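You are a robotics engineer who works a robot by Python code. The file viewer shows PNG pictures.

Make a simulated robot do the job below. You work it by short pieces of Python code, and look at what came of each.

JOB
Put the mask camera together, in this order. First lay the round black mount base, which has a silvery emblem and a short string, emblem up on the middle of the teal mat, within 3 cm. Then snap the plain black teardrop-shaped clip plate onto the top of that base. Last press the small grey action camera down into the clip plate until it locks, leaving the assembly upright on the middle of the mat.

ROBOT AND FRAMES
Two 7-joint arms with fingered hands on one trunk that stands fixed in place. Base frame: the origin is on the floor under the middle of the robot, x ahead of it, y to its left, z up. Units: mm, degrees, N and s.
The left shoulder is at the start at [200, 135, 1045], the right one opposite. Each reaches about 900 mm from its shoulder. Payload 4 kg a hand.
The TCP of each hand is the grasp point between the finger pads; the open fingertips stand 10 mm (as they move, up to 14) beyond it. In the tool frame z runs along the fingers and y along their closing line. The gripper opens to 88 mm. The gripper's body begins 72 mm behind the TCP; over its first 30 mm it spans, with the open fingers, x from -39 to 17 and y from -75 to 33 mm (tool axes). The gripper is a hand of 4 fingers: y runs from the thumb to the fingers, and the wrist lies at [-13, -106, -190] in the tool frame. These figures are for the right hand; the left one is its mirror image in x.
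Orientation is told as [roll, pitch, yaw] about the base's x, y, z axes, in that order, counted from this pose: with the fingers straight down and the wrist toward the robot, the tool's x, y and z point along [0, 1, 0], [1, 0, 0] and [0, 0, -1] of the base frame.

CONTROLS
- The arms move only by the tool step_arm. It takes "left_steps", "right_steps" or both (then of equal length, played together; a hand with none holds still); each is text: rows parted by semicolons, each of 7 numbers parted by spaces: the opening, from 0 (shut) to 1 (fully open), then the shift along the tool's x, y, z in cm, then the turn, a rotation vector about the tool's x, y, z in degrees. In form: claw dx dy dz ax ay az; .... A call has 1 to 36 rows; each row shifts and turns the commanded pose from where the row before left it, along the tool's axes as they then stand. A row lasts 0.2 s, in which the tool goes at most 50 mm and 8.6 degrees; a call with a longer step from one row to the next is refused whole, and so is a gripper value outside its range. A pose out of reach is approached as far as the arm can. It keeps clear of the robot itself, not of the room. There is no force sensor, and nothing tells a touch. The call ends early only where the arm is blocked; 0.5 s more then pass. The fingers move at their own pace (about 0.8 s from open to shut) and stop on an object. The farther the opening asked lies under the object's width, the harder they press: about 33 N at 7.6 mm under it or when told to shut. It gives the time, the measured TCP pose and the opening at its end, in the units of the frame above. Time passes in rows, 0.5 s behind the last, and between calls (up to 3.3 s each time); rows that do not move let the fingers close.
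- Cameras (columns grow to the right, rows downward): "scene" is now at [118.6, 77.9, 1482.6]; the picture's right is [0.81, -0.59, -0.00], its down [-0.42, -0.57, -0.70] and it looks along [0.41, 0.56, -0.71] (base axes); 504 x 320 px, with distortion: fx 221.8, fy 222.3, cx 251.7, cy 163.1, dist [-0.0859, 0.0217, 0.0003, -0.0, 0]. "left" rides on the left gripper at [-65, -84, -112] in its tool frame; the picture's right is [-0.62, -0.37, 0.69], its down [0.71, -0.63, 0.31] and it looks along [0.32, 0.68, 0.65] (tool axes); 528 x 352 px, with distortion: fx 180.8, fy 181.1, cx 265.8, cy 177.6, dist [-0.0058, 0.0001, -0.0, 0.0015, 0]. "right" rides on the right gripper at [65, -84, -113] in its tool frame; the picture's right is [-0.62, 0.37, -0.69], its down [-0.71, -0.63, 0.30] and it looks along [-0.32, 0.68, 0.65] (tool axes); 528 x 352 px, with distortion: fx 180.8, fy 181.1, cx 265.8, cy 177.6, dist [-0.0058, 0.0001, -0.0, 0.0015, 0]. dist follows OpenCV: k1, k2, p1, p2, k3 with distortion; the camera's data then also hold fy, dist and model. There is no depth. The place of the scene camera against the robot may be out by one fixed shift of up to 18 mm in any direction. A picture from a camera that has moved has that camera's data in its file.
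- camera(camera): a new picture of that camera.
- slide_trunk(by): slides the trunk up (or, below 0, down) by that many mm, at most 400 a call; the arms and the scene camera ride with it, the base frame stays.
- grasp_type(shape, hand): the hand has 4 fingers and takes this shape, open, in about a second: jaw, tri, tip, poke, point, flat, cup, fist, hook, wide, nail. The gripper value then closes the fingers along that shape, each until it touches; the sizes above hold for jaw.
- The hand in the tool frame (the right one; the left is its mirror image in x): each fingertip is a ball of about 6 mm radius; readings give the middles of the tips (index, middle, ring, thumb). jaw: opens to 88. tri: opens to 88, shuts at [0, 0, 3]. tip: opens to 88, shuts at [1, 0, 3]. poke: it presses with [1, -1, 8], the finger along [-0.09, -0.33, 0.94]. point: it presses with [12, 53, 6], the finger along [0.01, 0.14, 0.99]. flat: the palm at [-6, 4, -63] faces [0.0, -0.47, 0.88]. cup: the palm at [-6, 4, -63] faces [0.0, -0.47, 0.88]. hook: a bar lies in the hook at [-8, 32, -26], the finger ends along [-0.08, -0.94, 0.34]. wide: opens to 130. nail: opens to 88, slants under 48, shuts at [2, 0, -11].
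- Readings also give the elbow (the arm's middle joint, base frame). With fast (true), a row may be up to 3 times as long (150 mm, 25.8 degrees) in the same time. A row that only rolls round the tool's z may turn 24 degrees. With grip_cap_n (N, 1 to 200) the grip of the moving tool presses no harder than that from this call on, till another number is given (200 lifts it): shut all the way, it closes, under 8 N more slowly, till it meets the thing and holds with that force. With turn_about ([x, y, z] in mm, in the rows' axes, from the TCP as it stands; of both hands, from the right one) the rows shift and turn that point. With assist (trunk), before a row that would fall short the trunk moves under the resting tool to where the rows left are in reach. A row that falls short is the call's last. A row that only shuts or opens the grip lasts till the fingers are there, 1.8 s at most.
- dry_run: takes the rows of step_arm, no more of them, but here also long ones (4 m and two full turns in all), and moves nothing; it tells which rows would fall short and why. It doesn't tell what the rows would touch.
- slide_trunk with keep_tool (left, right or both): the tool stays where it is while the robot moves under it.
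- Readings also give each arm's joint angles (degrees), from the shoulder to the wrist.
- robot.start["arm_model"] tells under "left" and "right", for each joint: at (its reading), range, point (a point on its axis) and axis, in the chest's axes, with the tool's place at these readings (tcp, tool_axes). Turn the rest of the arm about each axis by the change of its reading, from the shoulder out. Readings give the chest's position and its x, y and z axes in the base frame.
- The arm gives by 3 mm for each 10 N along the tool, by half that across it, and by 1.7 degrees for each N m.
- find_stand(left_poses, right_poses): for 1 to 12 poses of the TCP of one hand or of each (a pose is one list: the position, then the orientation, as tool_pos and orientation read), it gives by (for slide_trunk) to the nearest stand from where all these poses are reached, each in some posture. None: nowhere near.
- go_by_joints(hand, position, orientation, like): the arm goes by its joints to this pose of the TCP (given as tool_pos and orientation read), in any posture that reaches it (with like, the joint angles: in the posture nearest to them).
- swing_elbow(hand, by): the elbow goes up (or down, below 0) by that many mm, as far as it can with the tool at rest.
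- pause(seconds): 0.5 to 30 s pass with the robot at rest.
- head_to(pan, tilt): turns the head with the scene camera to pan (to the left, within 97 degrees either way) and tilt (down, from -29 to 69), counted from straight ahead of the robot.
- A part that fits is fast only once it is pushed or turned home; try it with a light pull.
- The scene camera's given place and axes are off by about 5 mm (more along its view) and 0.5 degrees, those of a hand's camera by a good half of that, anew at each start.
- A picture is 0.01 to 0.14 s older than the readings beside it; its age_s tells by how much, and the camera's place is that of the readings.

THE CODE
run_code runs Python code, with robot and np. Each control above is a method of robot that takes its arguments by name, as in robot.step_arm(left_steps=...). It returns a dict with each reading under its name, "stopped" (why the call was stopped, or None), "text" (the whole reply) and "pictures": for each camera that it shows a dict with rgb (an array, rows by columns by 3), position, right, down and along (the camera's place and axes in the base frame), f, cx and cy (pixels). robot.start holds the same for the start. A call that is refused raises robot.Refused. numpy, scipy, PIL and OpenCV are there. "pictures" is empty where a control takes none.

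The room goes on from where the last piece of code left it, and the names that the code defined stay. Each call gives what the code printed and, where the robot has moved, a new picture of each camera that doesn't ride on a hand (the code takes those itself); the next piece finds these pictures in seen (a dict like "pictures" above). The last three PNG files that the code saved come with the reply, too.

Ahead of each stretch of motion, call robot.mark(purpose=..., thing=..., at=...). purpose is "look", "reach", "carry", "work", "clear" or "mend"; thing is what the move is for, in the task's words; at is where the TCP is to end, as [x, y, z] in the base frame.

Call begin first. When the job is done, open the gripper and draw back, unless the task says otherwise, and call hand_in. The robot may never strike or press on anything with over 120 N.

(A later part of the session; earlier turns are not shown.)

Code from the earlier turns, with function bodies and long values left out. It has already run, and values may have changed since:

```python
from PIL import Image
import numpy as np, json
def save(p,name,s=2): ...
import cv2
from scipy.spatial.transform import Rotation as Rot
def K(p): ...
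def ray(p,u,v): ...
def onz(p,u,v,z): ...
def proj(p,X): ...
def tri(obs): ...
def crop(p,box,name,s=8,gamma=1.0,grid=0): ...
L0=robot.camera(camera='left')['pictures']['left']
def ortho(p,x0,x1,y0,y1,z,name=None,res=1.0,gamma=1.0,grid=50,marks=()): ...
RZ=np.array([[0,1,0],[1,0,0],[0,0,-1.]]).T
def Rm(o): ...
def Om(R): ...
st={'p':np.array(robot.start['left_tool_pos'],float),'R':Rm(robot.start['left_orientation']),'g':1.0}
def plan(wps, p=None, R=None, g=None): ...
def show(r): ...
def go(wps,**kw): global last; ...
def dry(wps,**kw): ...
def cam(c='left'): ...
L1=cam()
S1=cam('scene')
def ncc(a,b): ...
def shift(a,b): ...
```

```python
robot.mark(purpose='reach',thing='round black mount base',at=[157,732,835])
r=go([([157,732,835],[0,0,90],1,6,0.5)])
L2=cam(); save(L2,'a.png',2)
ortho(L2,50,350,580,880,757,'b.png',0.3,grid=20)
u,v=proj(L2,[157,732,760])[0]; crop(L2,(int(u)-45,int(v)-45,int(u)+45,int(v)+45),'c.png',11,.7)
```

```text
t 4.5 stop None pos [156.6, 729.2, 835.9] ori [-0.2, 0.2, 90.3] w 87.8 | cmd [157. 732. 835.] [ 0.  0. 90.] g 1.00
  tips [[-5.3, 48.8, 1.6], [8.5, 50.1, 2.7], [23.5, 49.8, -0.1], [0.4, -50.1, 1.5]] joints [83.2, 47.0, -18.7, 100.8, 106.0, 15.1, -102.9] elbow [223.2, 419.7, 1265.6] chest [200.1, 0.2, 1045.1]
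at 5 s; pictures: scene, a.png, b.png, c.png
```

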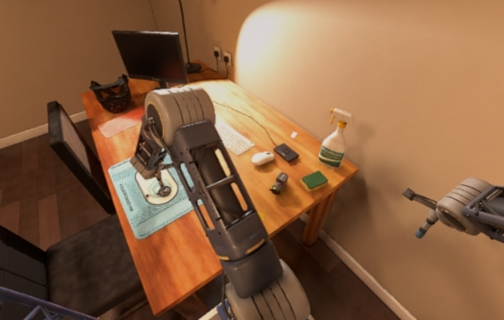

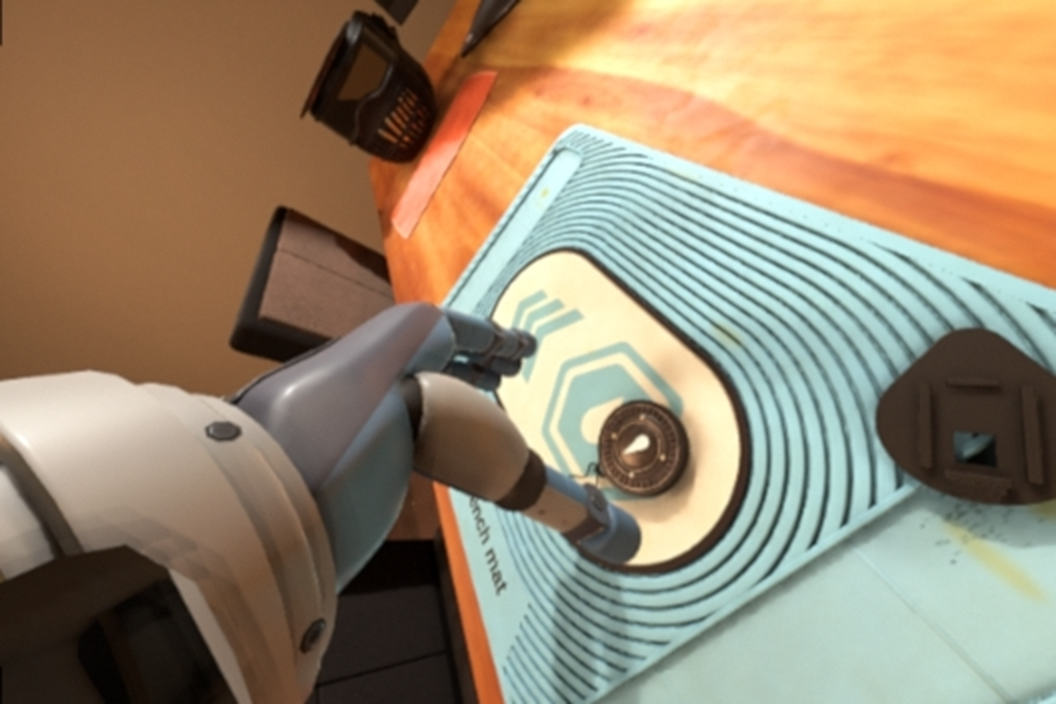

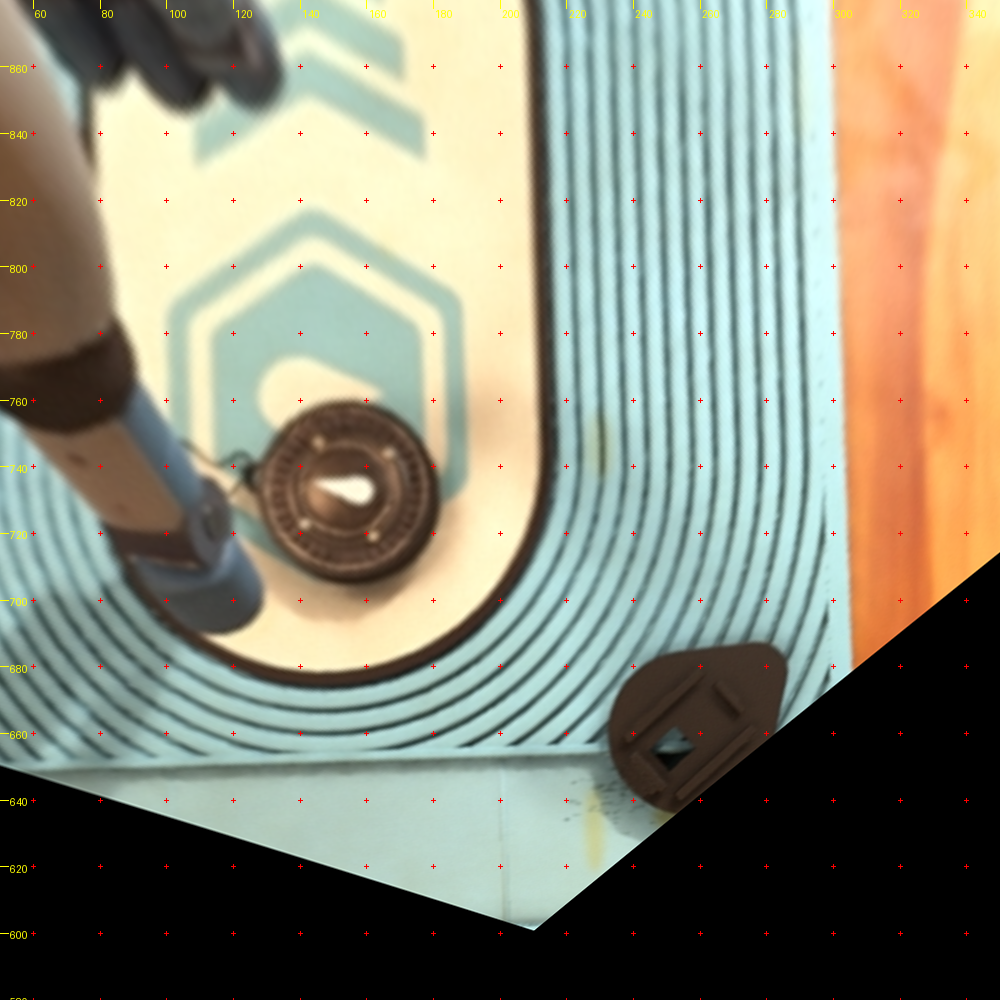

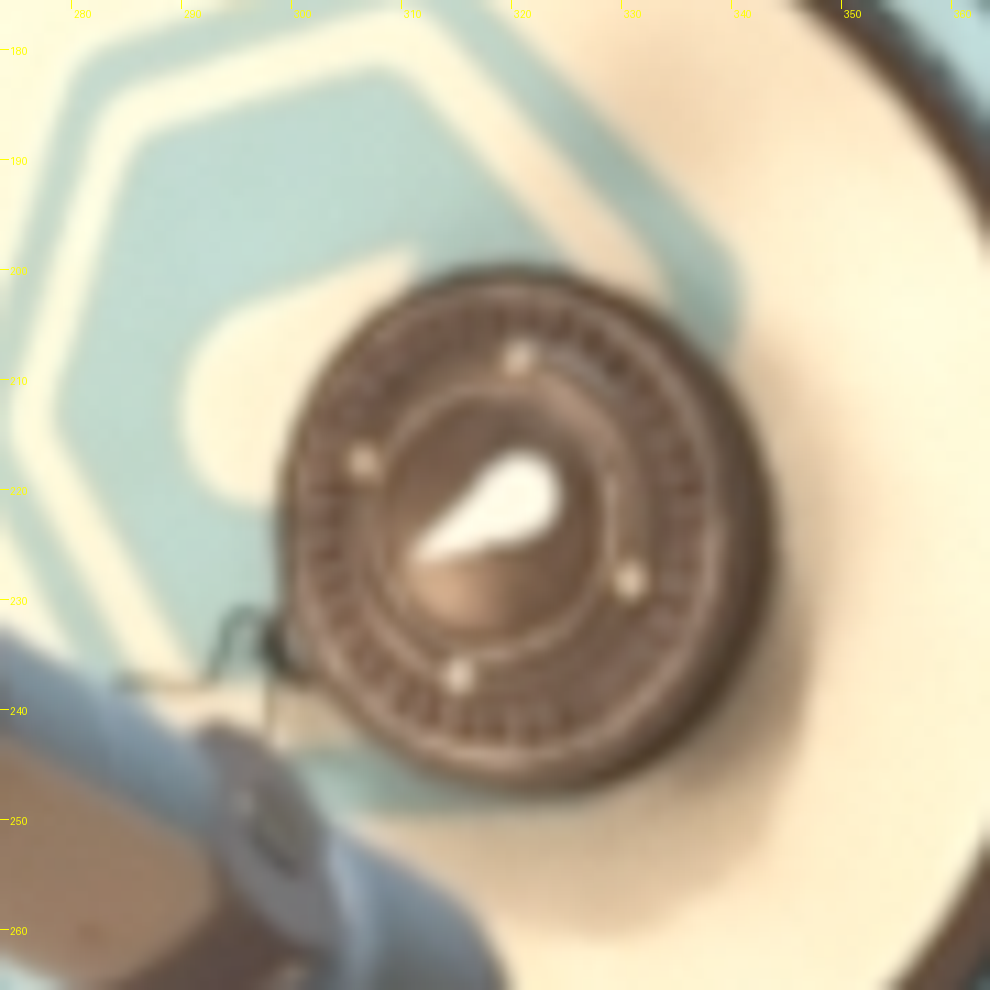

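```python
from scipy.optimize import least_squares
print({k:v for k,v in L2.items() if k!='rgb'})
r=robot.camera(camera='left'); print(r['text'])
def matches(A,B,pts,z,half=14,res=0.5,m=14,thr=0.8):
    out=[]
    for (x,y) in pts:
        a=ortho(A,x-half,x+half,y-half,y+half,z,res=res); b=ortho(B,x-half-m*res,x+half+m*res,y-half-m*res,y+half+m*res,z,res=res)
        if (a.sum(2)==0).any() or (b.sum(2)==0).any(): continue
        a=cv2.GaussianBlur(cv2.cvtColor(a,cv2.COLOR_RGB2GRAY).astype(np.float32),(0,0),1.5);b=cv2.GaussianBlur(cv2.cvtColor(b,cv2.COLOR_RGB2GRAY).astype(np.float32),(0,0),1.5)
        rr=cv2.matchTemplate(b,a,cv2.TM_CCOEFF_NORMED); _,mx,_,(i,j)=cv2.minMaxLoc(rr)
        if mx<thr or i in(0,rr.shape[1]-1) or j in (0,rr.shape[0]-1): continue
        H=np.array([[rr[j,i+1]+rr[j,i-1]-2*mx,(rr[j+1,i+1]+rr[j-1,i-1]-rr[j+1,i-1]-rr[j-1,i+1])/4],[0,rr[j+1,i]+rr[j-1,i]-2*mx]]);H[1,0]=H[0,1]
        gq=np.array([rr[j,i+1]-rr[j,i-1],rr[j+1,i]-rr[j-1,i]])/2
        ev=np.linalg.eigvalsh(-H)
        if ev[0]<0.002 or ev[0]/ev[1]<0.08: continue
        o=-np.linalg.solve(H,gq)
        dx=(i+o[0]-m)*res; dy=-(j+o[1]-m)*res
        out.append((proj(A,[x,y,z])[0],proj(B,[x+dx,y+dy,z])[0],(x,y),(round(dx,1),round(dy,1)),round(mx,2)))
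    return out
pts=[(x,y) for x in range(0,480,20) for y in range(520,1060,20)]
M01=matches(L0,L1,pts,755);M12=matches(L1,L2,pts,755);M02=matches(L0,L2,pts,755)
for M in (M01,M12,M02): print(len(M),[m[2:] for m in M])
ortho(L2,-50,450,580,1080,755,'a.png',0.5,grid=50)
ortho(L1,-50,450,500,1080,755,'b.png',0.5,grid=50)
```

```text
{'position': array([220.3, 647.4, 949.3]), 'right': array([ 0.6242, -0.3668, -0.6898]), 'down': array([-0.7099, -0.6351, -0.3046]), 'along': array([-0.3264,  0.6798, -0.6568]), 'f': 180.8, 'cx': 265.8, 'cy': 177.6, 'fy': 181.1, 'dist': array([-0.0058,  0.0001, -0.    ,  0.0015,  0.    ]), 'model': 'radial', 'age_s': 0.026}
taken
50 [((220, 600), (np.float64(-3.0), np.float64(2.0)), 0.91), ((220, 620), (np.float64(-3.0), np.float64(1.1)), 0.94), ((240, 600), (np.float64(-2.9), np.float64(2.0)), 0.9), ((240, 660), (np.float64(-3.3), np.float64(1.7)), 0.99), ((260, 600), (np.float64(-3.3), np.float64(1.8)), 0.9), ((260, 660), (np.float64(-2.7), np.float64(1.1)), 0.83), ((260, 700), (np.float64(4.5), np.float64(3.0)), 0.9), ((280, 600), (np.float64(-3.9), np.float64(1.4)), 0.91), ((280, 620), (np.float64(-3.6), np.float64(2.4)), 0.98), ((280, 680), (np.float64(-3.2), np.float64(1.8)), 0.99), ((280, 700), (np.float64(-3.4), np.float64(1.5)), 0.93), ((300, 560), (np.float64(-4.2), np.float64(3.3)), 0.99), ((300, 600), (np.float64(-3.9), np.float64(1.7)), 0.94), ((300, 620), (np.float64(-3.9), np.float64(1.4)), 0.87), ((300, 640), (np.float64(-3.7), np.float64(1.7)), 0.93), ((300, 660), (np.float64(-3.7), np.float64(2.0)), 0.98), ((300, 680), (np.float64(-3.6), np.float64(1.9)), 0.99), ((300, 700), (np.float64(-3.7), np.float64(2.0)), 0.92), ((320, 580), (np.float64(-4.2), np.float64(2.4)), 0.98), ((320, 620), (np.float64(-3.7), np.float64(1.8)), 0.99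), ((340, 540), (np.float64(-4.0), np.float64(3.0)), 0.98), ((340, 560), (np.float64(-4.0), np.float64(2.1)), 0.99), ((360, 580), (np.float64(-4.4), np.float64(2.1)), 0.95), ((360, 780), (np.float64(-5.1), np.float64(0.7)), 0.98), ((360, 800), (np.float64(-6.0), np.float64(0.6)), 0.93), ((360, 840), (np.float64(-4.2), np.float64(1.1)), 0.96), ((360, 860), (np.float64(-4.6), np.float64(0.6)), 0.97), ((380, 540), (np.float64(-4.5), np.float64(2.9)), 0.97), ((380, 560), (np.float64(-4.8), np.float64(2.3)), 0.99), ((380, 780), (np.float64(-4.7), np.float64(1.5)), 0.98), ((380, 800), (np.float64(-4.7), np.float64(1.4)), 0.98), ((380, 820), (np.float64(-4.7), np.float64(1.1)), 0.93), ((380, 840), (np.float64(-5.0), np.float64(2.0)), 0.96), ((380, 860), (np.float64(-4.9), np.float64(0.4)), 0.97), ((380, 880), (np.float64(-4.7), np.float64(1.0)), 0.96), ((380, 900), (np.float64(-4.7), np.float64(0.8)), 0.94), ((380, 920), (np.float64(-5.0), np.float64(0.3)), 0.99), ((400, 620), (np.float64(-5.2), np.float64(0.8)), 0.9), ((400, 760), (np.float64(-5.4), np.float64(1.7)), 0.97), ((400, 780), (np.float64(-5.5), np.float64(1.0)), 0.97), ((400, 800), (np.float64(-5.4), np.float64(1.4)), 0.98), ((400, 820), (np.float64(-5.3), np.float64(2.5)), 0.91), ((400, 840), (np.float64(-5.0), np.float64(1.3)), 0.98), ((400, 900), (np.float64(-4.6), np.float64(-0.3)), 0.93), ((400, 920), (np.float64(-4.0), np.float64(0.5)), 0.97), ((400, 960), (np.float64(-4.9), np.float64(-0.2)), 0.98), ((420, 880), (np.float64(-5.1), np.float64(0.9)), 0.96), ((440, 940), (np.float64(-6.0), np.float64(0.6)), 0.95), ((460, 640), (np.float64(-5.5), np.float64(2.7)), 0.95), ((460, 660), (np.float64(-5.7), np.float64(2.3)), 0.95)]
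16 [((0, 760), (np.float64(-3.1), np.float64(-0.7)), 0.99), ((20, 740), (np.float64(-2.9), np.float64(-0.6)), 0.98), ((20, 760), (np.float64(-3.0), np.float64(-0.7)), 0.98), ((100, 800), (np.float64(-0.8), np.float64(0.9)), 0.98), ((220, 660), (np.float64(-2.8), np.float64(-1.1)), 0.95), ((260, 680), (np.float64(-2.5), np.float64(-1.7)), 0.99), ((260, 700), (np.float64(-2.8), np.float64(-2.8)), 0.92), ((280, 700), (np.float64(-2.8), np.float64(-2.7)), 0.91), ((320, 820), (np.float64(-1.9), np.float64(-0.1)), 0.91), ((320, 840), (np.float64(-3.1), np.float64(-0.7)), 0.95), ((360, 860), (np.float64(-3.9), np.float64(-0.2)), 0.83), ((380, 780), (np.float64(-4.0), np.float64(-0.1)), 0.88), ((380, 800), (np.float64(-3.0), np.float64(0.6)), 0.88), ((380, 820), (np.float64(-3.4), np.float64(-0.1)), 0.94), ((380, 880), (np.float64(-3.0), np.float64(-0.5)), 0.82), ((380, 920), (np.float64(-5.2), np.float64(-1.0)), 0.8)]
3 [((260, 700), (np.float64(-6.4), np.float64(-1.4)), 0.92), ((280, 700), (np.float64(-6.3), np.float64(-1.4)), 0.9), ((320, 880), (np.float64(-6.7), np.float64(1.9)), 0.81)]
at 5 s; pictures: a.png, b.png
```

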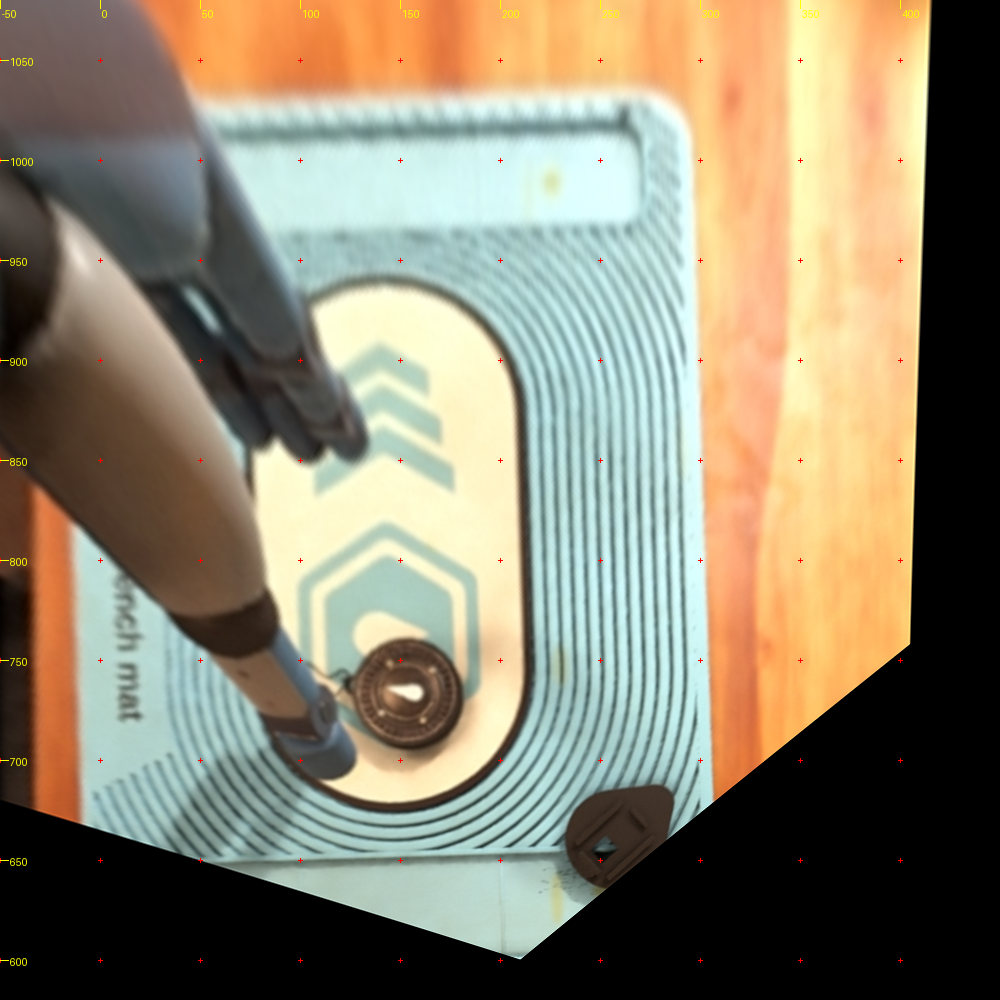

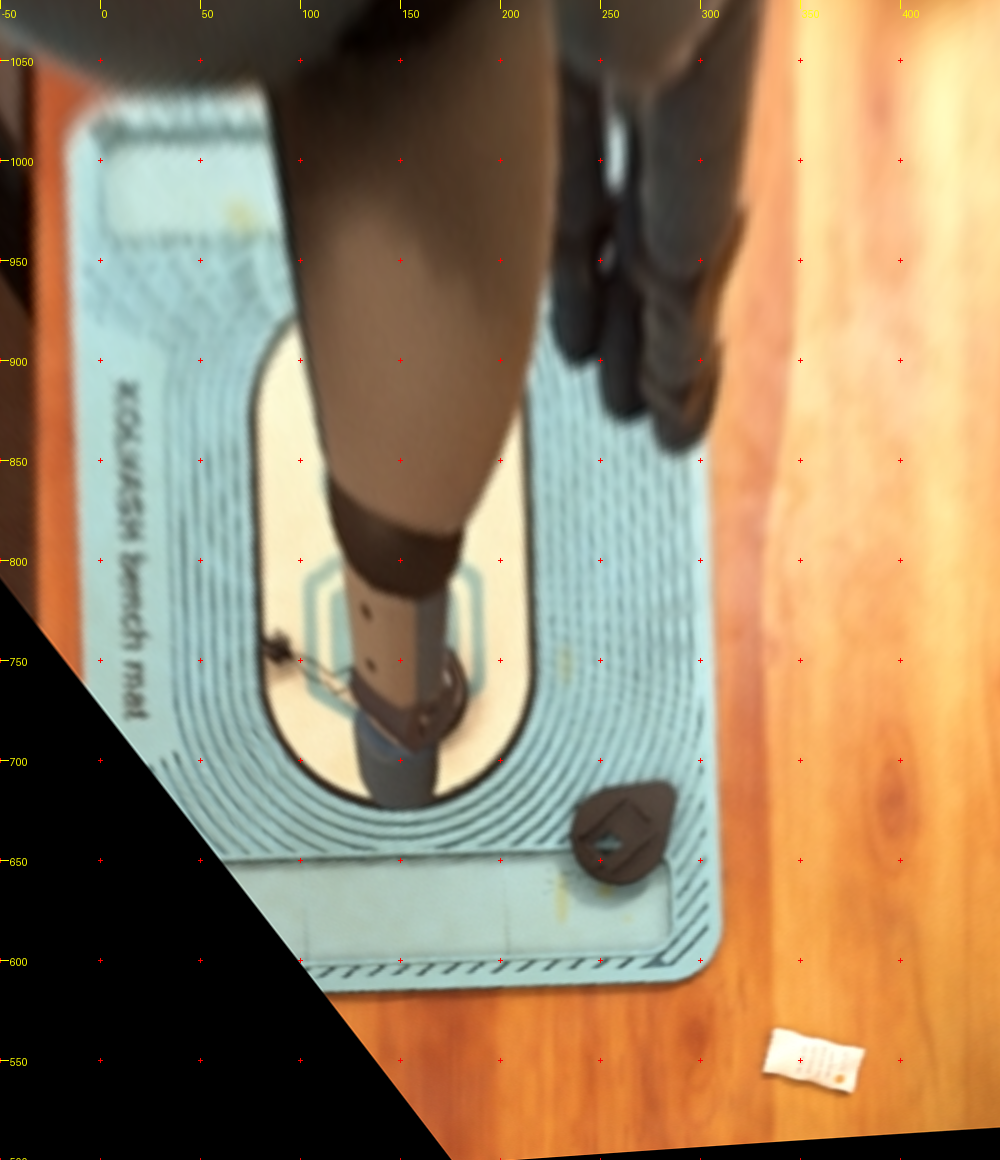

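```python
def camR(p):
    R=np.stack([p['right'],p['down'],p['along']],1); U,_,Vt=np.linalg.svd(R); return U@Vt
Rt0=Rm(robot.start['left_orientation']); pt0=np.array(robot.start['left_tool_pos'])
Rtc=Rt0.T@camR(L0); ptc=Rt0.T@(L0['position']-pt0); print(ptc,Rtc.T)
def tool_of(p):
    p=p.get('raw',p)
    R=camR(p)@Rtc.T; return p['position']-R@ptc,R
L2b=cam()
for p in (L1,L2,L2b): t,R=tool_of(p); print(np.round(t,1),np.round(Om(R),2))
print(r.keys())
def corr(p,x,e=None):
    raw=p.get('raw',p); q=dict(raw); q['raw']=raw
    Rc=camR(raw); Rt=Rc@Rtc.T
    pos=raw['position']+Rt@x[:3]; Rn=Rt@Rot.from_rotvec(np.radians(x[3:6])).as_matrix()@Rtc
    if e is not None:
        pos=pos+e[:3]; Rn=Rot.from_rotvec(np.radians(e[3:6])).as_matrix()@Rn
    q.update(position=pos,right=Rn[:,0],down=Rn[:,1],along=Rn[:,2]); return q
def rays(p,uv):
    n=cv2.undistortPointsIter(np.array(uv,float).reshape(-1,1,2),K(p),np.array(p['dist'],float),None,None,(3,50,1e-9))[:,0]
    return n[:,:1]*p['right']+n[:,1:]*p['down']+p['along']
def onzs(p,uv,z):
    d=rays(p,uv); t=(z-p['position'][2])/d[:,2]; return p['position']+t[:,None]*d
def onmat(x,y): return (-12<x<305-(y-600)*0.03) and 590<y<1025
def nearpart(x,y): return np.hypot(x-260,y-662)<45 or np.hypot(x-157,y-732)<45 or np.hypot(x-355,y-550)<35
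def getM(A,B,z=755,step=12,**kw):
    pts=[(x,y) for x in range(-20,560,step) for y in range(500,1060,step) if not nearpart(x,y)]
    return matches(A,B,pts,z,**kw)
views=[L0,L1,L2b]
pairs={(0,1):getM(L0,L1,m=18),(1,2):getM(L1,L2b,m=14),(0,2):getM(L0,L2b,m=24)}
print({k:len(v) for k,v in pairs.items()})
def BA(views,pairs,extra=None,x0=None):
    n=len(views)
    def res(x):
        V=[corr(v,x[:6],x[8+6*i:14+6*i]) for i,v in enumerate(views)]
        out=[x[:3]/2.0,x[3:6]/0.25,[(x[7]-x[6]-3)/2]]
        for i in range(n): out+= [x[8+6*i:11+6*i]/0.3,x[11+6*i:14+6*i]/0.05]
        for (i,j),M in pairs.items():
            if not M: continue
            a=np.array([m[0] for m in M]);b=np.array([m[1] for m in M]); z=np.array([x[7] if onmat(*m[2]) else x[6] for m in M])
            e=(proj(V[j],onzs(V[i],a,z))-b)/0.4
            e=e/np.sqrt(1+(e**2).sum(1,keepdims=True)/4)*min(1,np.sqrt(30/len(M)))
            out.append(e.ravel())
        if extra: out.append(extra(x,V))
        return np.concatenate(out)
    x=np.zeros(8+6*n); x[6]=752;x[7]=755
    if x0 is not None: x[:len(x0)]=x0
    s=least_squares(res,x); C=np.linalg.inv(s.jac.T@s.jac)
    print('cost',s.cost,'x',np.round(s.x[:8],2),'sd',np.round(np.sqrt(np.diag(C))[:8],2)); print(np.round(s.x[8:].reshape(-1,6),2))
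    return s.x
X=BA(views,pairs)
```

```text
[ -64.94250327  -84.38282101 -111.93971944] [[-0.61950823 -0.3667441   0.69405211]
 [ 0.71393742 -0.63080764  0.30393269]
 [ 0.32634785  0.68379857  0.65262286]]
[221.7 648.  916. ] [-0.17 -0.21 55.09]
[155.5 731.1 836.7] [-0.26  0.23 90.25]
[155.5 731.1 836.7] [-0.26  0.23 90.25]
dict_keys(['stopped', 'text', 'taken', 'pictures'])
{(0, 1): 173, (1, 2): 44, (0, 2): 14}
cost 43.572404150685315 x [-1.6700e+00 -3.0200e+00 -1.0000e-02  8.0000e-02 -9.0000e-02 -1.0000e-01
  7.5002e+02  7.5513e+02] sd [0.93 0.79 2.   0.1  0.09 0.22 2.38 2.31]
[[-0.03  0.04 -0.07  0.   -0.    0.02]
 [-0.03 -0.07  0.16 -0.    0.01 -0.02]
 [ 0.06  0.04 -0.09  0.   -0.01 -0.  ]]
at 5 s; pictures: none, as the robot has not moved
```

```python
from PIL import ImageDraw
def over(p,box,name,s=8,gamma=.7,curves=(),pts=()):
    crop(p,box,name,s,gamma); im=Image.open(name); d=ImageDraw.Draw(im)
    cols=['lime','red','cyan','magenta','yellow','white']
    for k,c in enumerate(curves):
        uv=(proj(p,c)-[box[0],box[1]]+.5)*s; d.line([tuple(a) for a in uv],fill=cols[k%6])
    for q in pts:
        a=(proj(p,q)[0]-[box[0],box[1]]+.5)*s; d.ellipse([a[0]-2,a[1]-2,a[0]+2,a[1]+2],fill='red')
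    im.save(name)
def circ(c,r,n=None):
    t=np.linspace(0,2*np.pi,60); c=np.array(c,float)
    if n is None: a,b=np.array([1,0,0]),np.array([0,1,0])
    else:
        n=n/np.linalg.norm(n); a=np.cross(n,[0,0,1]);a/=np.linalg.norm(a);b=np.cross(n,a)
    return c+r*(np.cos(t)[:,None]*a+np.sin(t)[:,None]*b)
C2=corr(L2b,X); t,R=tool_of(L2b)
tips=[t+R@np.array(q) for q in last['left_fingertips']]
over(C2,(220,150,340,290),'a.png',7,.7,[circ(q,6,q-C2['position']) for q in tips])
for z in (755,760,763,766,769):
    P=onzs(C2,[(320.6,208.1),(306.5,217.5),(315.1,237),(330.7,228.2)],z); print(z,np.round(P.mean(0),1),np.round(np.linalg.norm(P-P.mean(0),axis=1),1))
def basec(z): return onzs(C2,[(320.6,208.1),(306.5,217.5),(315.1,237),(330.7,228.2)],z).mean(0)
c=basec(766)
over(C2,(285,190,355,260),'b.png',14,.7,[circ(c,25),circ([c[0],c[1],755],25)])
ortho(C2,110,200,690,780,766,'c.png',0.1,gamma=.7,grid=10)
```

```text
755 [154.9 731.  755. ] [16.8 16.3 16.6 16.4]
760 [156.6 728.7 760. ] [16.4 15.9 16.2 16. ]
763 [157.6 727.4 763. ] [16.1 15.6 15.9 15.7]
766 [158.7 726.1 766. ] [15.8 15.4 15.6 15.5]
769 [159.7 724.7 769. ] [15.6 15.1 15.4 15.2]
at 5 s; pictures: a.png, b.png, c.png
```

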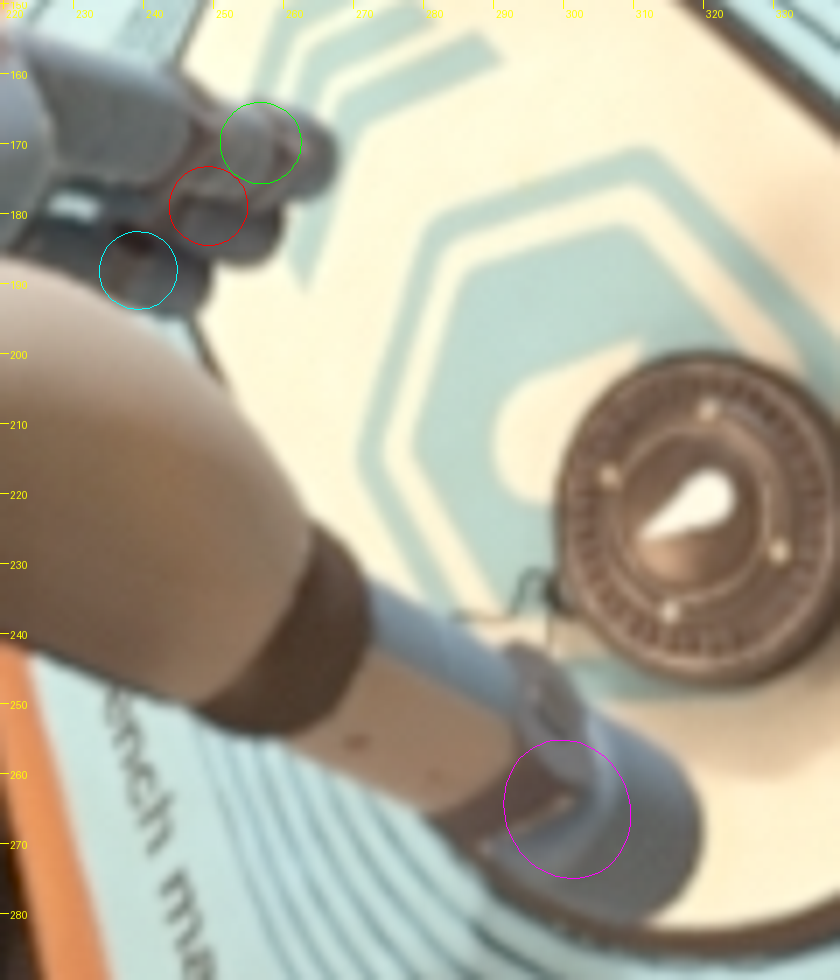

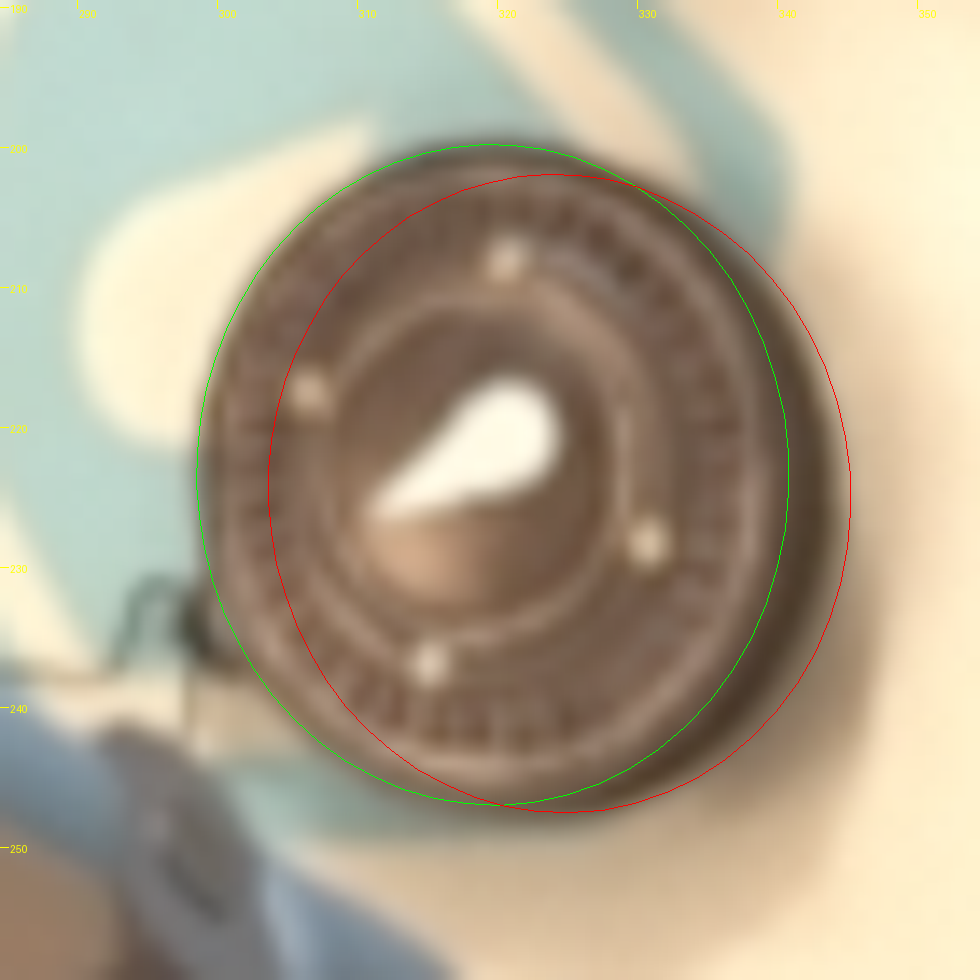

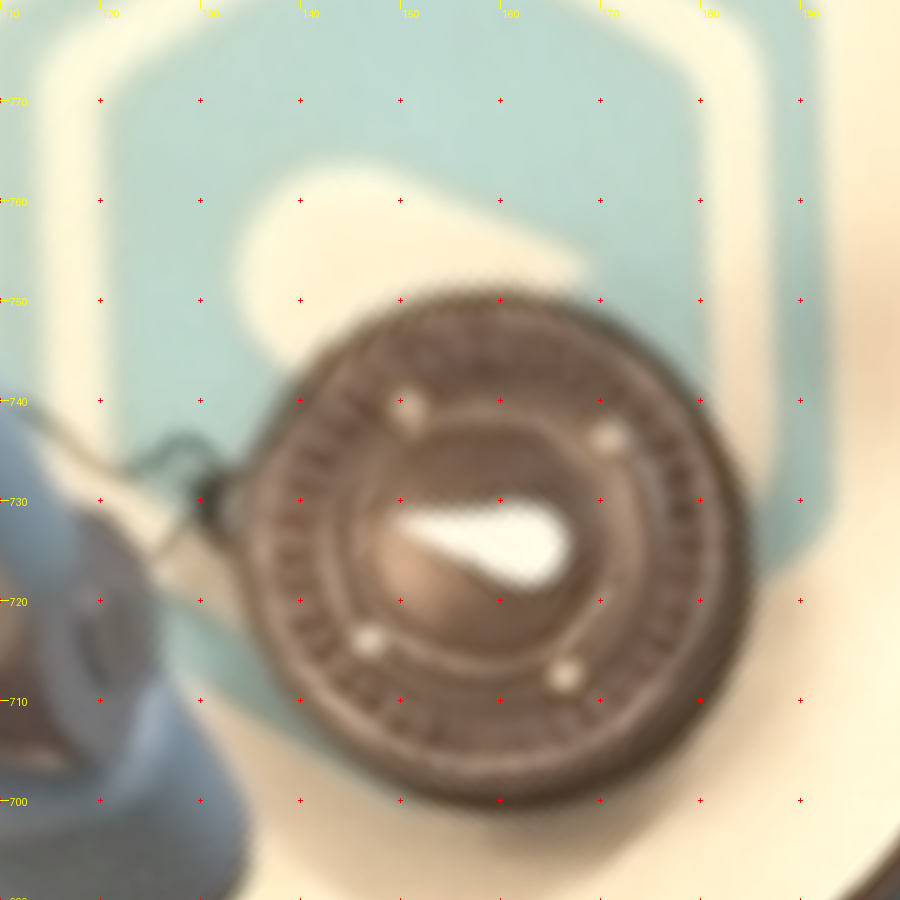

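```python
robot.mark(purpose='reach',thing='round black mount base',at=[158,727,769])
r=robot.grasp_type(shape='tri',hand='left'); show(r)
r=go([([159,727.5,779],[0,0,90],0.78,4,0.6)])
L3=cam(); t,R=tool_of(L3); print(np.round(t,1),np.round(Om(R),2))
C3=corr(L3,X)
tips=[t+R@np.array(q) for q in last['left_fingertips']]
over(C3,(220,130,350,280),'a.png',7,.7,[circ(q,6,q-C3['position']) for q in tips]+[circ([158,727,764],25)])
save(L3,'b.png')
```

```text
t 5.4 stop None pos [156.0, 729.3, 836.5] ori [-0.1, 0.1, 90.2] w 86.4 | cmd [157. 732. 835.] [ 0.  0. 90.] g 1.00
  tips [[-7.6, 49.0, 2.1], [6.5, 50.2, 2.2], [21.0, -5.9, -42.8], [0.4, -50.1, 1.5]] joints [83.2, 46.9, -18.8, 100.8, 106.1, 15.2, -103.0] elbow [222.0, 422.2, 1263.9] chest [200.1, 0.2, 1045.1]
t 6.7 stop None pos [157.9, 726.1, 781.2] ori [-0.1, 0.1, 90.2] w 61.0 | cmd [159.  727.5 779. ] [ 0.  0. 90.] g 0.78
  tips [[-7.2, 33.7, 4.9], [7.2, 31.9, 2.9], [21.6, -6.0, -47.8], [0.3, -24.6, 4.2]] joints [78.5, 55.5, -25.0, 100.3, 122.8, 21.8, -114.4] elbow [248.7, 449.9, 1223.8] chest [201.2, 0.7, 1045.8]
[158.1 727.9 781.7] [-0.14  0.14 90.07]
at 7 s; pictures: scene, a.png, b.png
```

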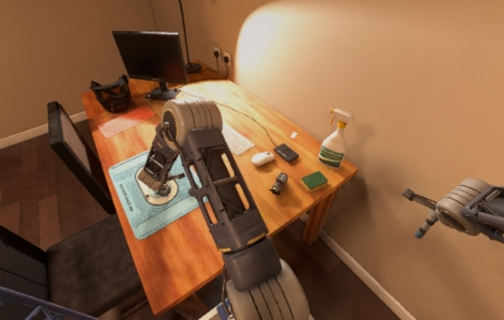

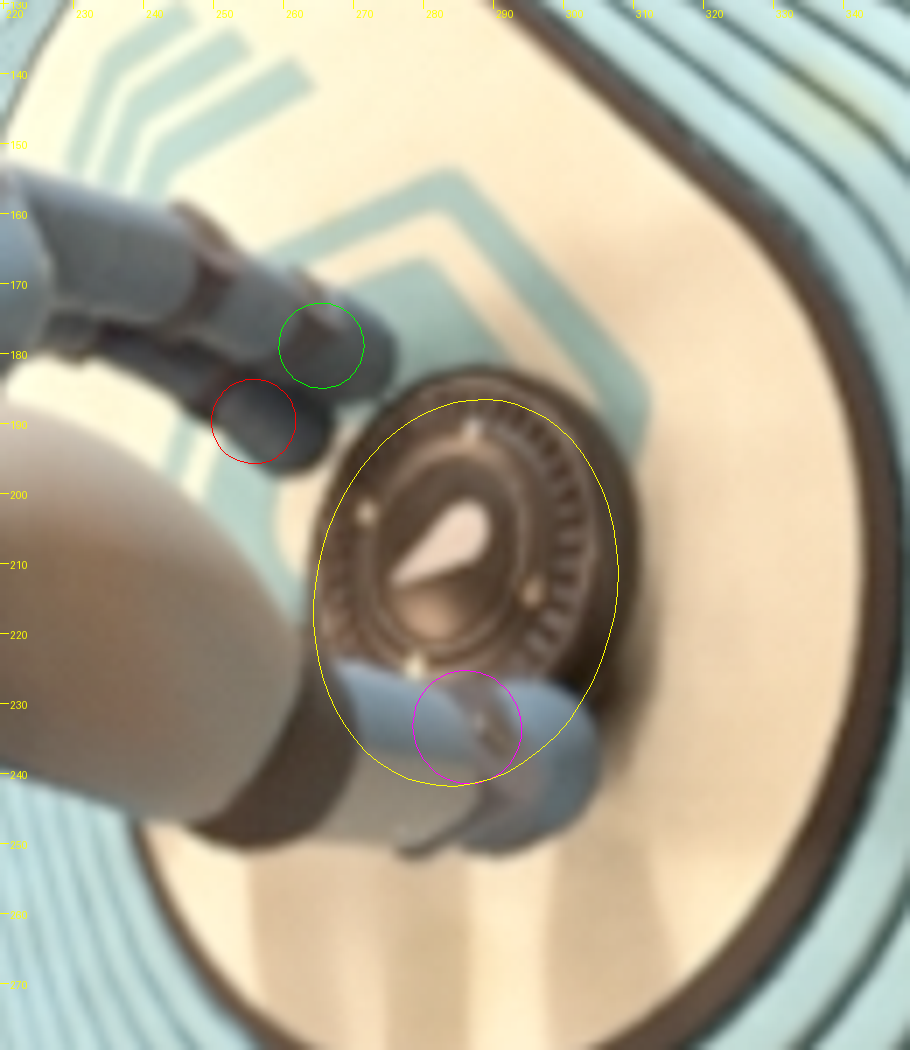

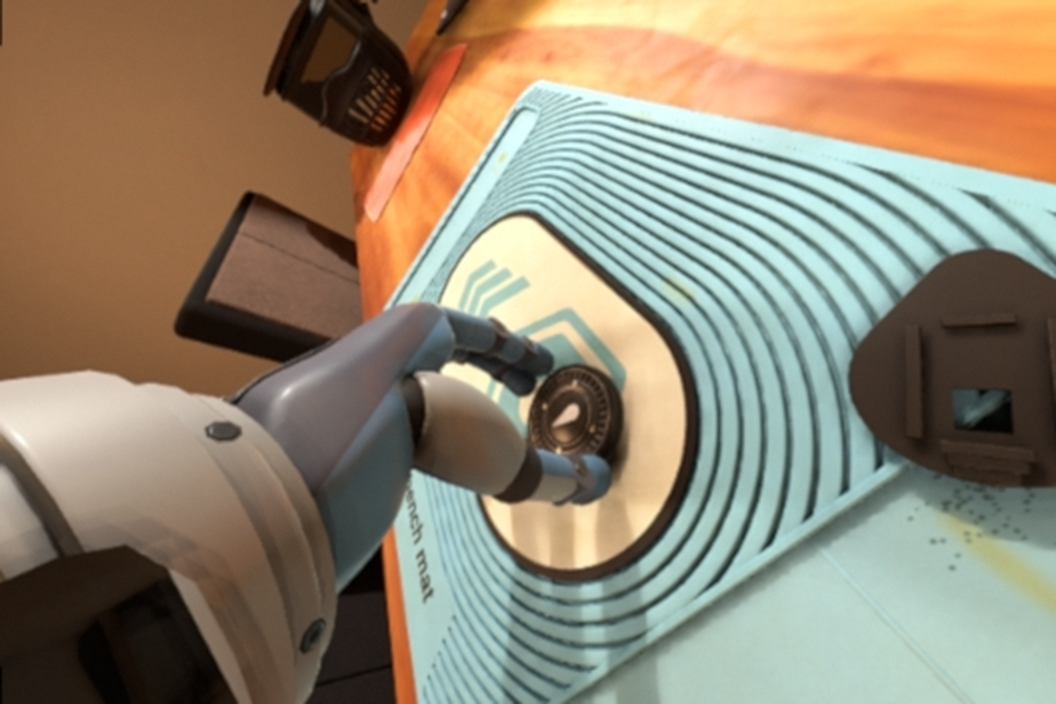

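```python
L3b=cam(); t,R=tool_of(L3b); print(np.round(t,1),np.round(Om(R),2))
crop(L3b,(250,170,320,260),'a.png',12,.7)
views=[L0,L1,L2b,L3b]
pairs[(2,3)]=getM(L2b,L3b,m=10); pairs[(1,3)]=getM(L1,L3b,m=14)
print({k:len(v) for k,v in pairs.items()})
X=BA(views,pairs,x0=X)
C2=corr(L2b,X,X[20:26]);C3=corr(L3b,X,X[26:32])
for a,b in zip([(320.6,208.1),(306.5,217.5),(315.1,237),(330.7,228.2)],[(287,190.6),(272,202.8),(279,224.3),(295.2,214.2)]):
    print(tri([(C2,*a),(C3,*b)]))
print(last['text'])
S3=cam('scene'); crop(S3,(125,150,205,215),'b.png',12,.7)
```

```text
[158.1 727.9 781.7] [-0.14  0.14 90.08]
{(0, 1): 173, (1, 2): 44, (0, 2): 14, (2, 3): 120, (1, 3): 22}
cost 66.14067302507603 x [-9.8000e-01 -2.8500e+00  5.0000e-02  1.3000e-01 -1.8000e-01 -2.0000e-02
  7.5111e+02  7.5546e+02] sd [0.74 0.69 2.   0.09 0.07 0.22 2.16 2.12]
[[-0.06  0.08 -0.04  0.01  0.    0.04]
 [ 0.09 -0.1   0.16  0.   -0.   -0.04]
 [ 0.34 -0.16 -0.07 -0.01 -0.02 -0.05]
 [-0.37  0.18 -0.04  0.01  0.    0.05]]
(array([176.11245734, 730.30271366, 778.6257269 ]), [array([ 0.7, -1.4]), array([-0.9,  1.7])])
(array([156.64470252, 734.51966664, 776.3392282 ]), [array([ 0.6, -1.5]), array([-0.7,  1.8])])
(array([153.38498852, 712.51909022, 777.54303348]), [array([ 0.5, -2. ]), array([-0.8,  2.5])])
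(array([172.03767508, 708.003714  , 779.92773248]), [array([ 0.5, -1.4]), array([-0.6,  1.7])])
time: 6.7
left_tool_pos: [157.9, 726.1, 781.2]
left_orientation: [-0.1, 0.1, 90.2]
left_width: 61.0
left_shape: tri
left_fingertips: [[-7.2, 33.7, 4.9], [7.2, 31.9, 2.9], [21.6, -6.0, -47.8], [0.3, -24.6, 4.2]]
left_joint angles: [78.5, 55.5, -25.0, 100.3, 122.8, 21.8, -114.4]
left_elbow: [248.7, 449.9, 1223.8]
right_tool_pos: [643.7, 23.9, 996.5]
right_orientation: [0.0, 0.1, 0.0]
right_width: 87.9
right_shape: jaw
right_fingertips: [[5.1, 49.5, 2.4], [-9.6, 49.9, 2.7], [-23.4, 49.5, 0.4], [0.0, -50.1, 1.7]]
right_joint angles: [3.2, 14.7, 30.4, 122.5, -67.8, 23.4, 83.2]
right_elbow: [322.8, -121.7, 1386.1]
left joints allow a turn about the tool's z of: [130.0, -150.0]
trunk travel left (down, up): [-500.0, 270.0]
chest position: [201.2, 0.7, 1045.8]
chest axes: [[1.0, 0.0, -0.0011], [0.0, 1.0, -0.0006], [0.0011, 0.0006, 1.0]]
head pan, tilt: [53.7, 45.5]
at 7 s; pictures: a.png, b.png
```

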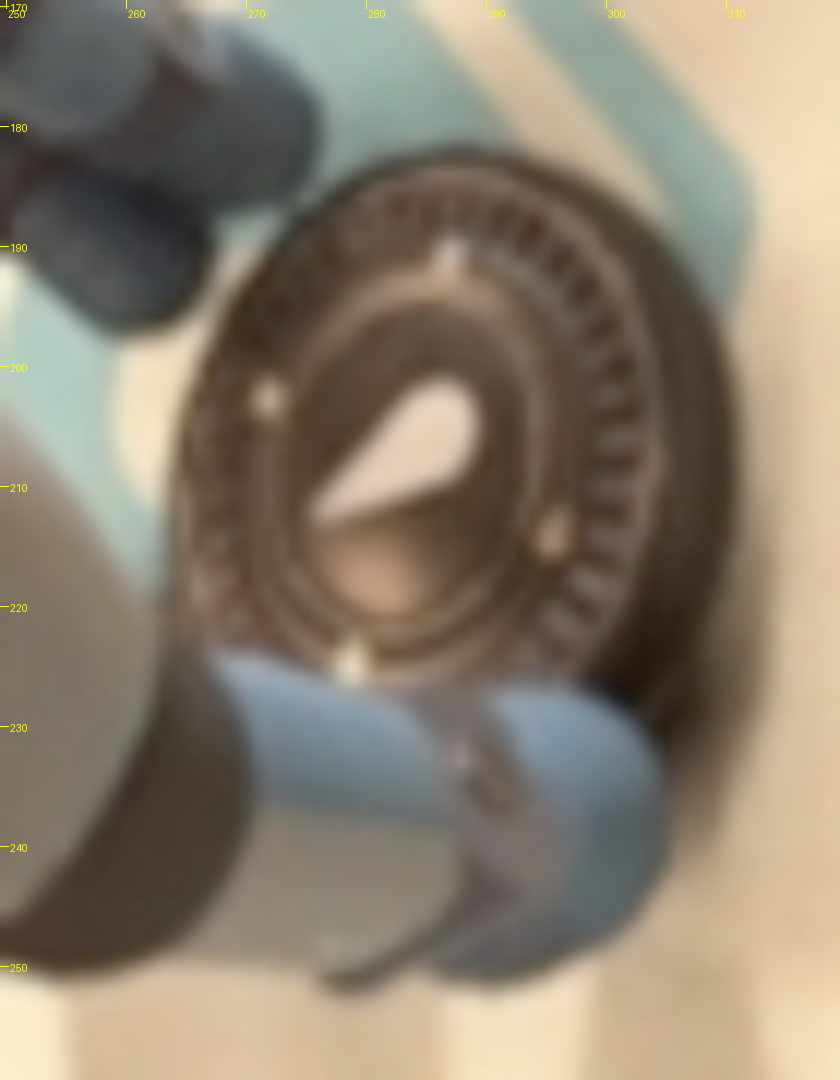

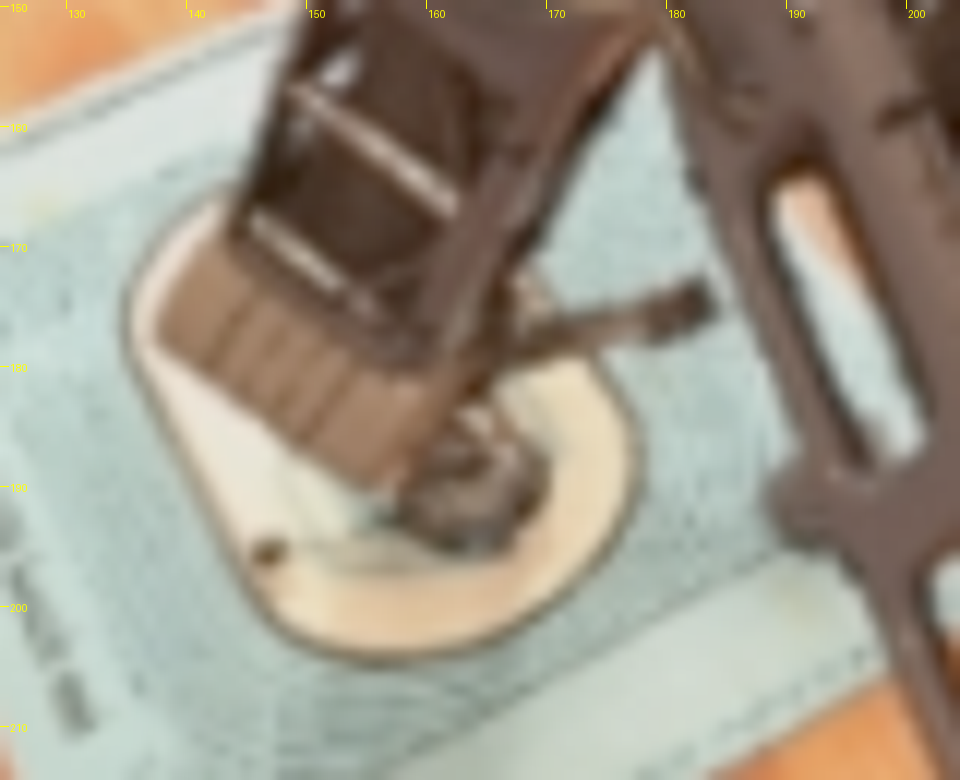

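```python
def blob(p,u,v,r=2.5):
    g=cv2.cvtColor(p['rgb'],cv2.COLOR_RGB2GRAY).astype(float)
    for _ in range(5):
        ys,xs=np.mgrid[int(v)-5:int(v)+7,int(u)-5:int(u)+7]; m=np.hypot(xs-u,ys-v)<=r
        a=g[ys,xs]; w=np.clip(a-(a[m].max()+np.percentile(a[m],20))/2,0,None)*m
        u,v=(w*xs).sum()/w.sum(),(w*ys).sum()/w.sum()
    return u,v
s2=[blob(L2b,*a) for a in [(320.6,208.1),(306.5,217.5),(315.1,237),(330.7,228.2)]]
s3=[blob(L3b,*a) for a in [(287,190.6),(272,202.8),(279,224.3),(295.2,214.2)]]
print(np.round(s2,1),np.round(s3,1))
for z in (760,764,768,772,776,780):
    P=onzs(C2,s2,z);Q=onzs(C3,s3,z)
    print(z,np.round(P.mean(0)[:2],1),np.round(np.linalg.norm(P-P.mean(0),axis=1),2),'|',np.round(Q.mean(0)[:2],1),np.round(np.linalg.norm(Q-Q.mean(0),axis=1),2))
a=ortho(C2,100,220,670,790,755.5,res=.2);b=ortho(C3,100,220,670,790,755.5,res=.2)
Image.fromarray(np.hstack([a,b])).save('a.png')
# clip plate
a=ortho(C2,220,300,620,700,764,res=.15);b=ortho(C3,220,300,620,700,764,res=.15)
Image.fromarray(((np.hstack([a,b])/255.)**.55*255).astype(np.uint8)).save('b.png')
```

```text
[[320.6 208.3]
 [306.5 217.5]
 [315.2 236.8]
 [330.7 228.3]] [[286.8 191.8]
 [271.9 202.8]
 [278.7 225.2]
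 [295.6 214.2]]
760 [157.  728.4] [16.12 15.89 15.88 15.92] | [156.8 734.3] [16.18 16.15 16.31 16.2 ]
764 [158.3 726.7] [15.78 15.55 15.54 15.58] | [158.8 731.6] [15.69 15.67 15.82 15.72]
768 [159.7 724.9] [15.43 15.22 15.21 15.25] | [160.8 728.8] [15.21 15.19 15.33 15.23]
772 [161.1 723.1] [15.09 14.88 14.87 14.91] | [162.8 726. ] [14.73 14.7  14.85 14.75]
776 [162.4 721.3] [14.75 14.55 14.53 14.57] | [164.8 723.2] [14.24 14.22 14.36 14.27]
780 [163.8 719.6] [14.41 14.21 14.2  14.24] | [166.8 720.4] [13.76 13.74 13.87 13.78]
at 7 s; pictures: a.png, b.png
```

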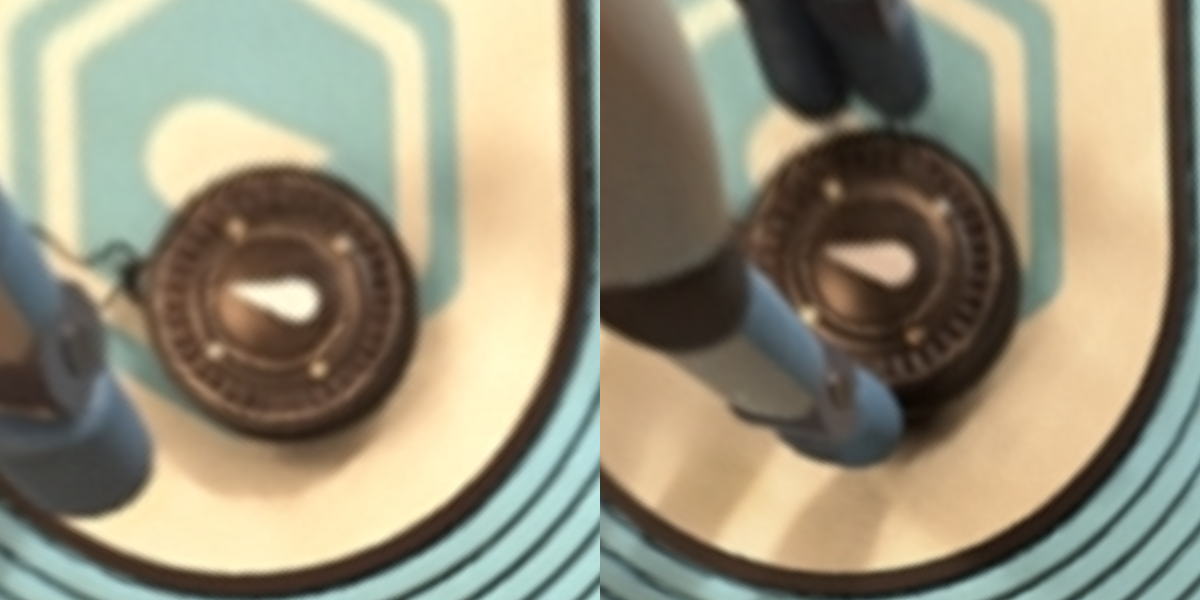

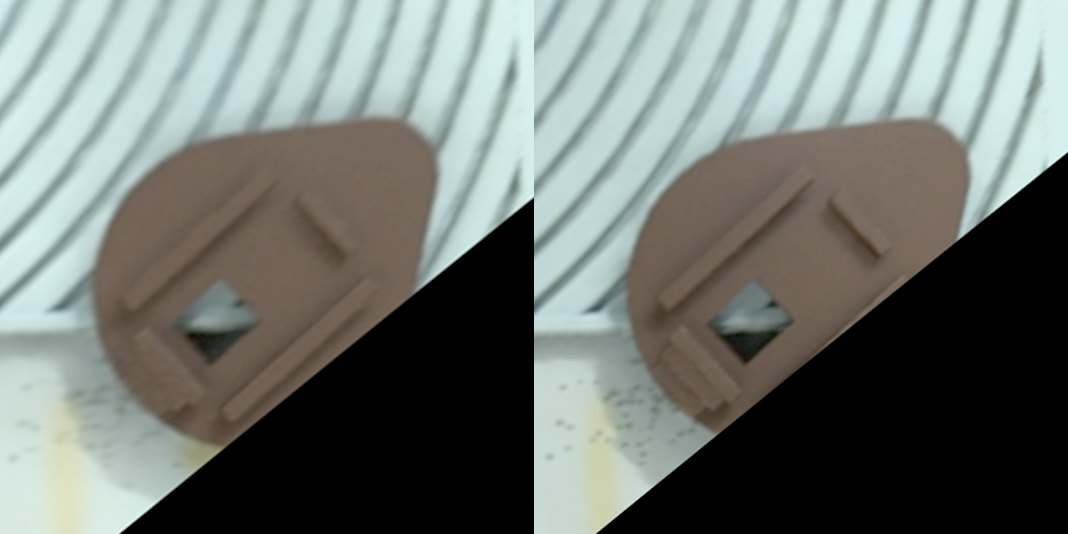

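```python
robot.mark(purpose='reach',thing='round black mount base',at=[161,729,772])
r=go([([161.5,728.5,779],None,0.92,2)])
L4=cam(); t,R=tool_of(L4); print(np.round(t,1),np.round(Om(R),2))
C4=corr(L4,X)
tips=[t+R@np.array(q) for q in last['left_fingertips']]
over(C4,(220,130,350,280),'a.png',7,.7,[circ(q,6,q-C4['position']) for q in tips]+[circ([160.8,728.8,768],24.5)])
ortho(C4,100,220,660,800,755.5,'b.png',res=.15,grid=10)
```

```text
t 7.7 stop None pos [160.4, 727.5, 779.0] ori [-0.1, 0.1, 90.2] w 78.5 | cmd [161.5 728.5 779. ] [ 0.  0. 90.] g 0.92
  tips [[-7.3, 46.0, 2.8], [6.8, 45.4, 2.6], [20.9, -6.2, -47.0], [0.4, -47.6, 2.1]] joints [78.3, 55.8, -25.0, 99.9, 123.0, 21.6, -114.3] elbow [247.3, 452.6, 1220.6] chest [201.2, 0.7, 1045.7]
[160.  728.5 778.7] [-0.22  0.18 90.06]
at 8 s; pictures: scene, a.png, b.png
```

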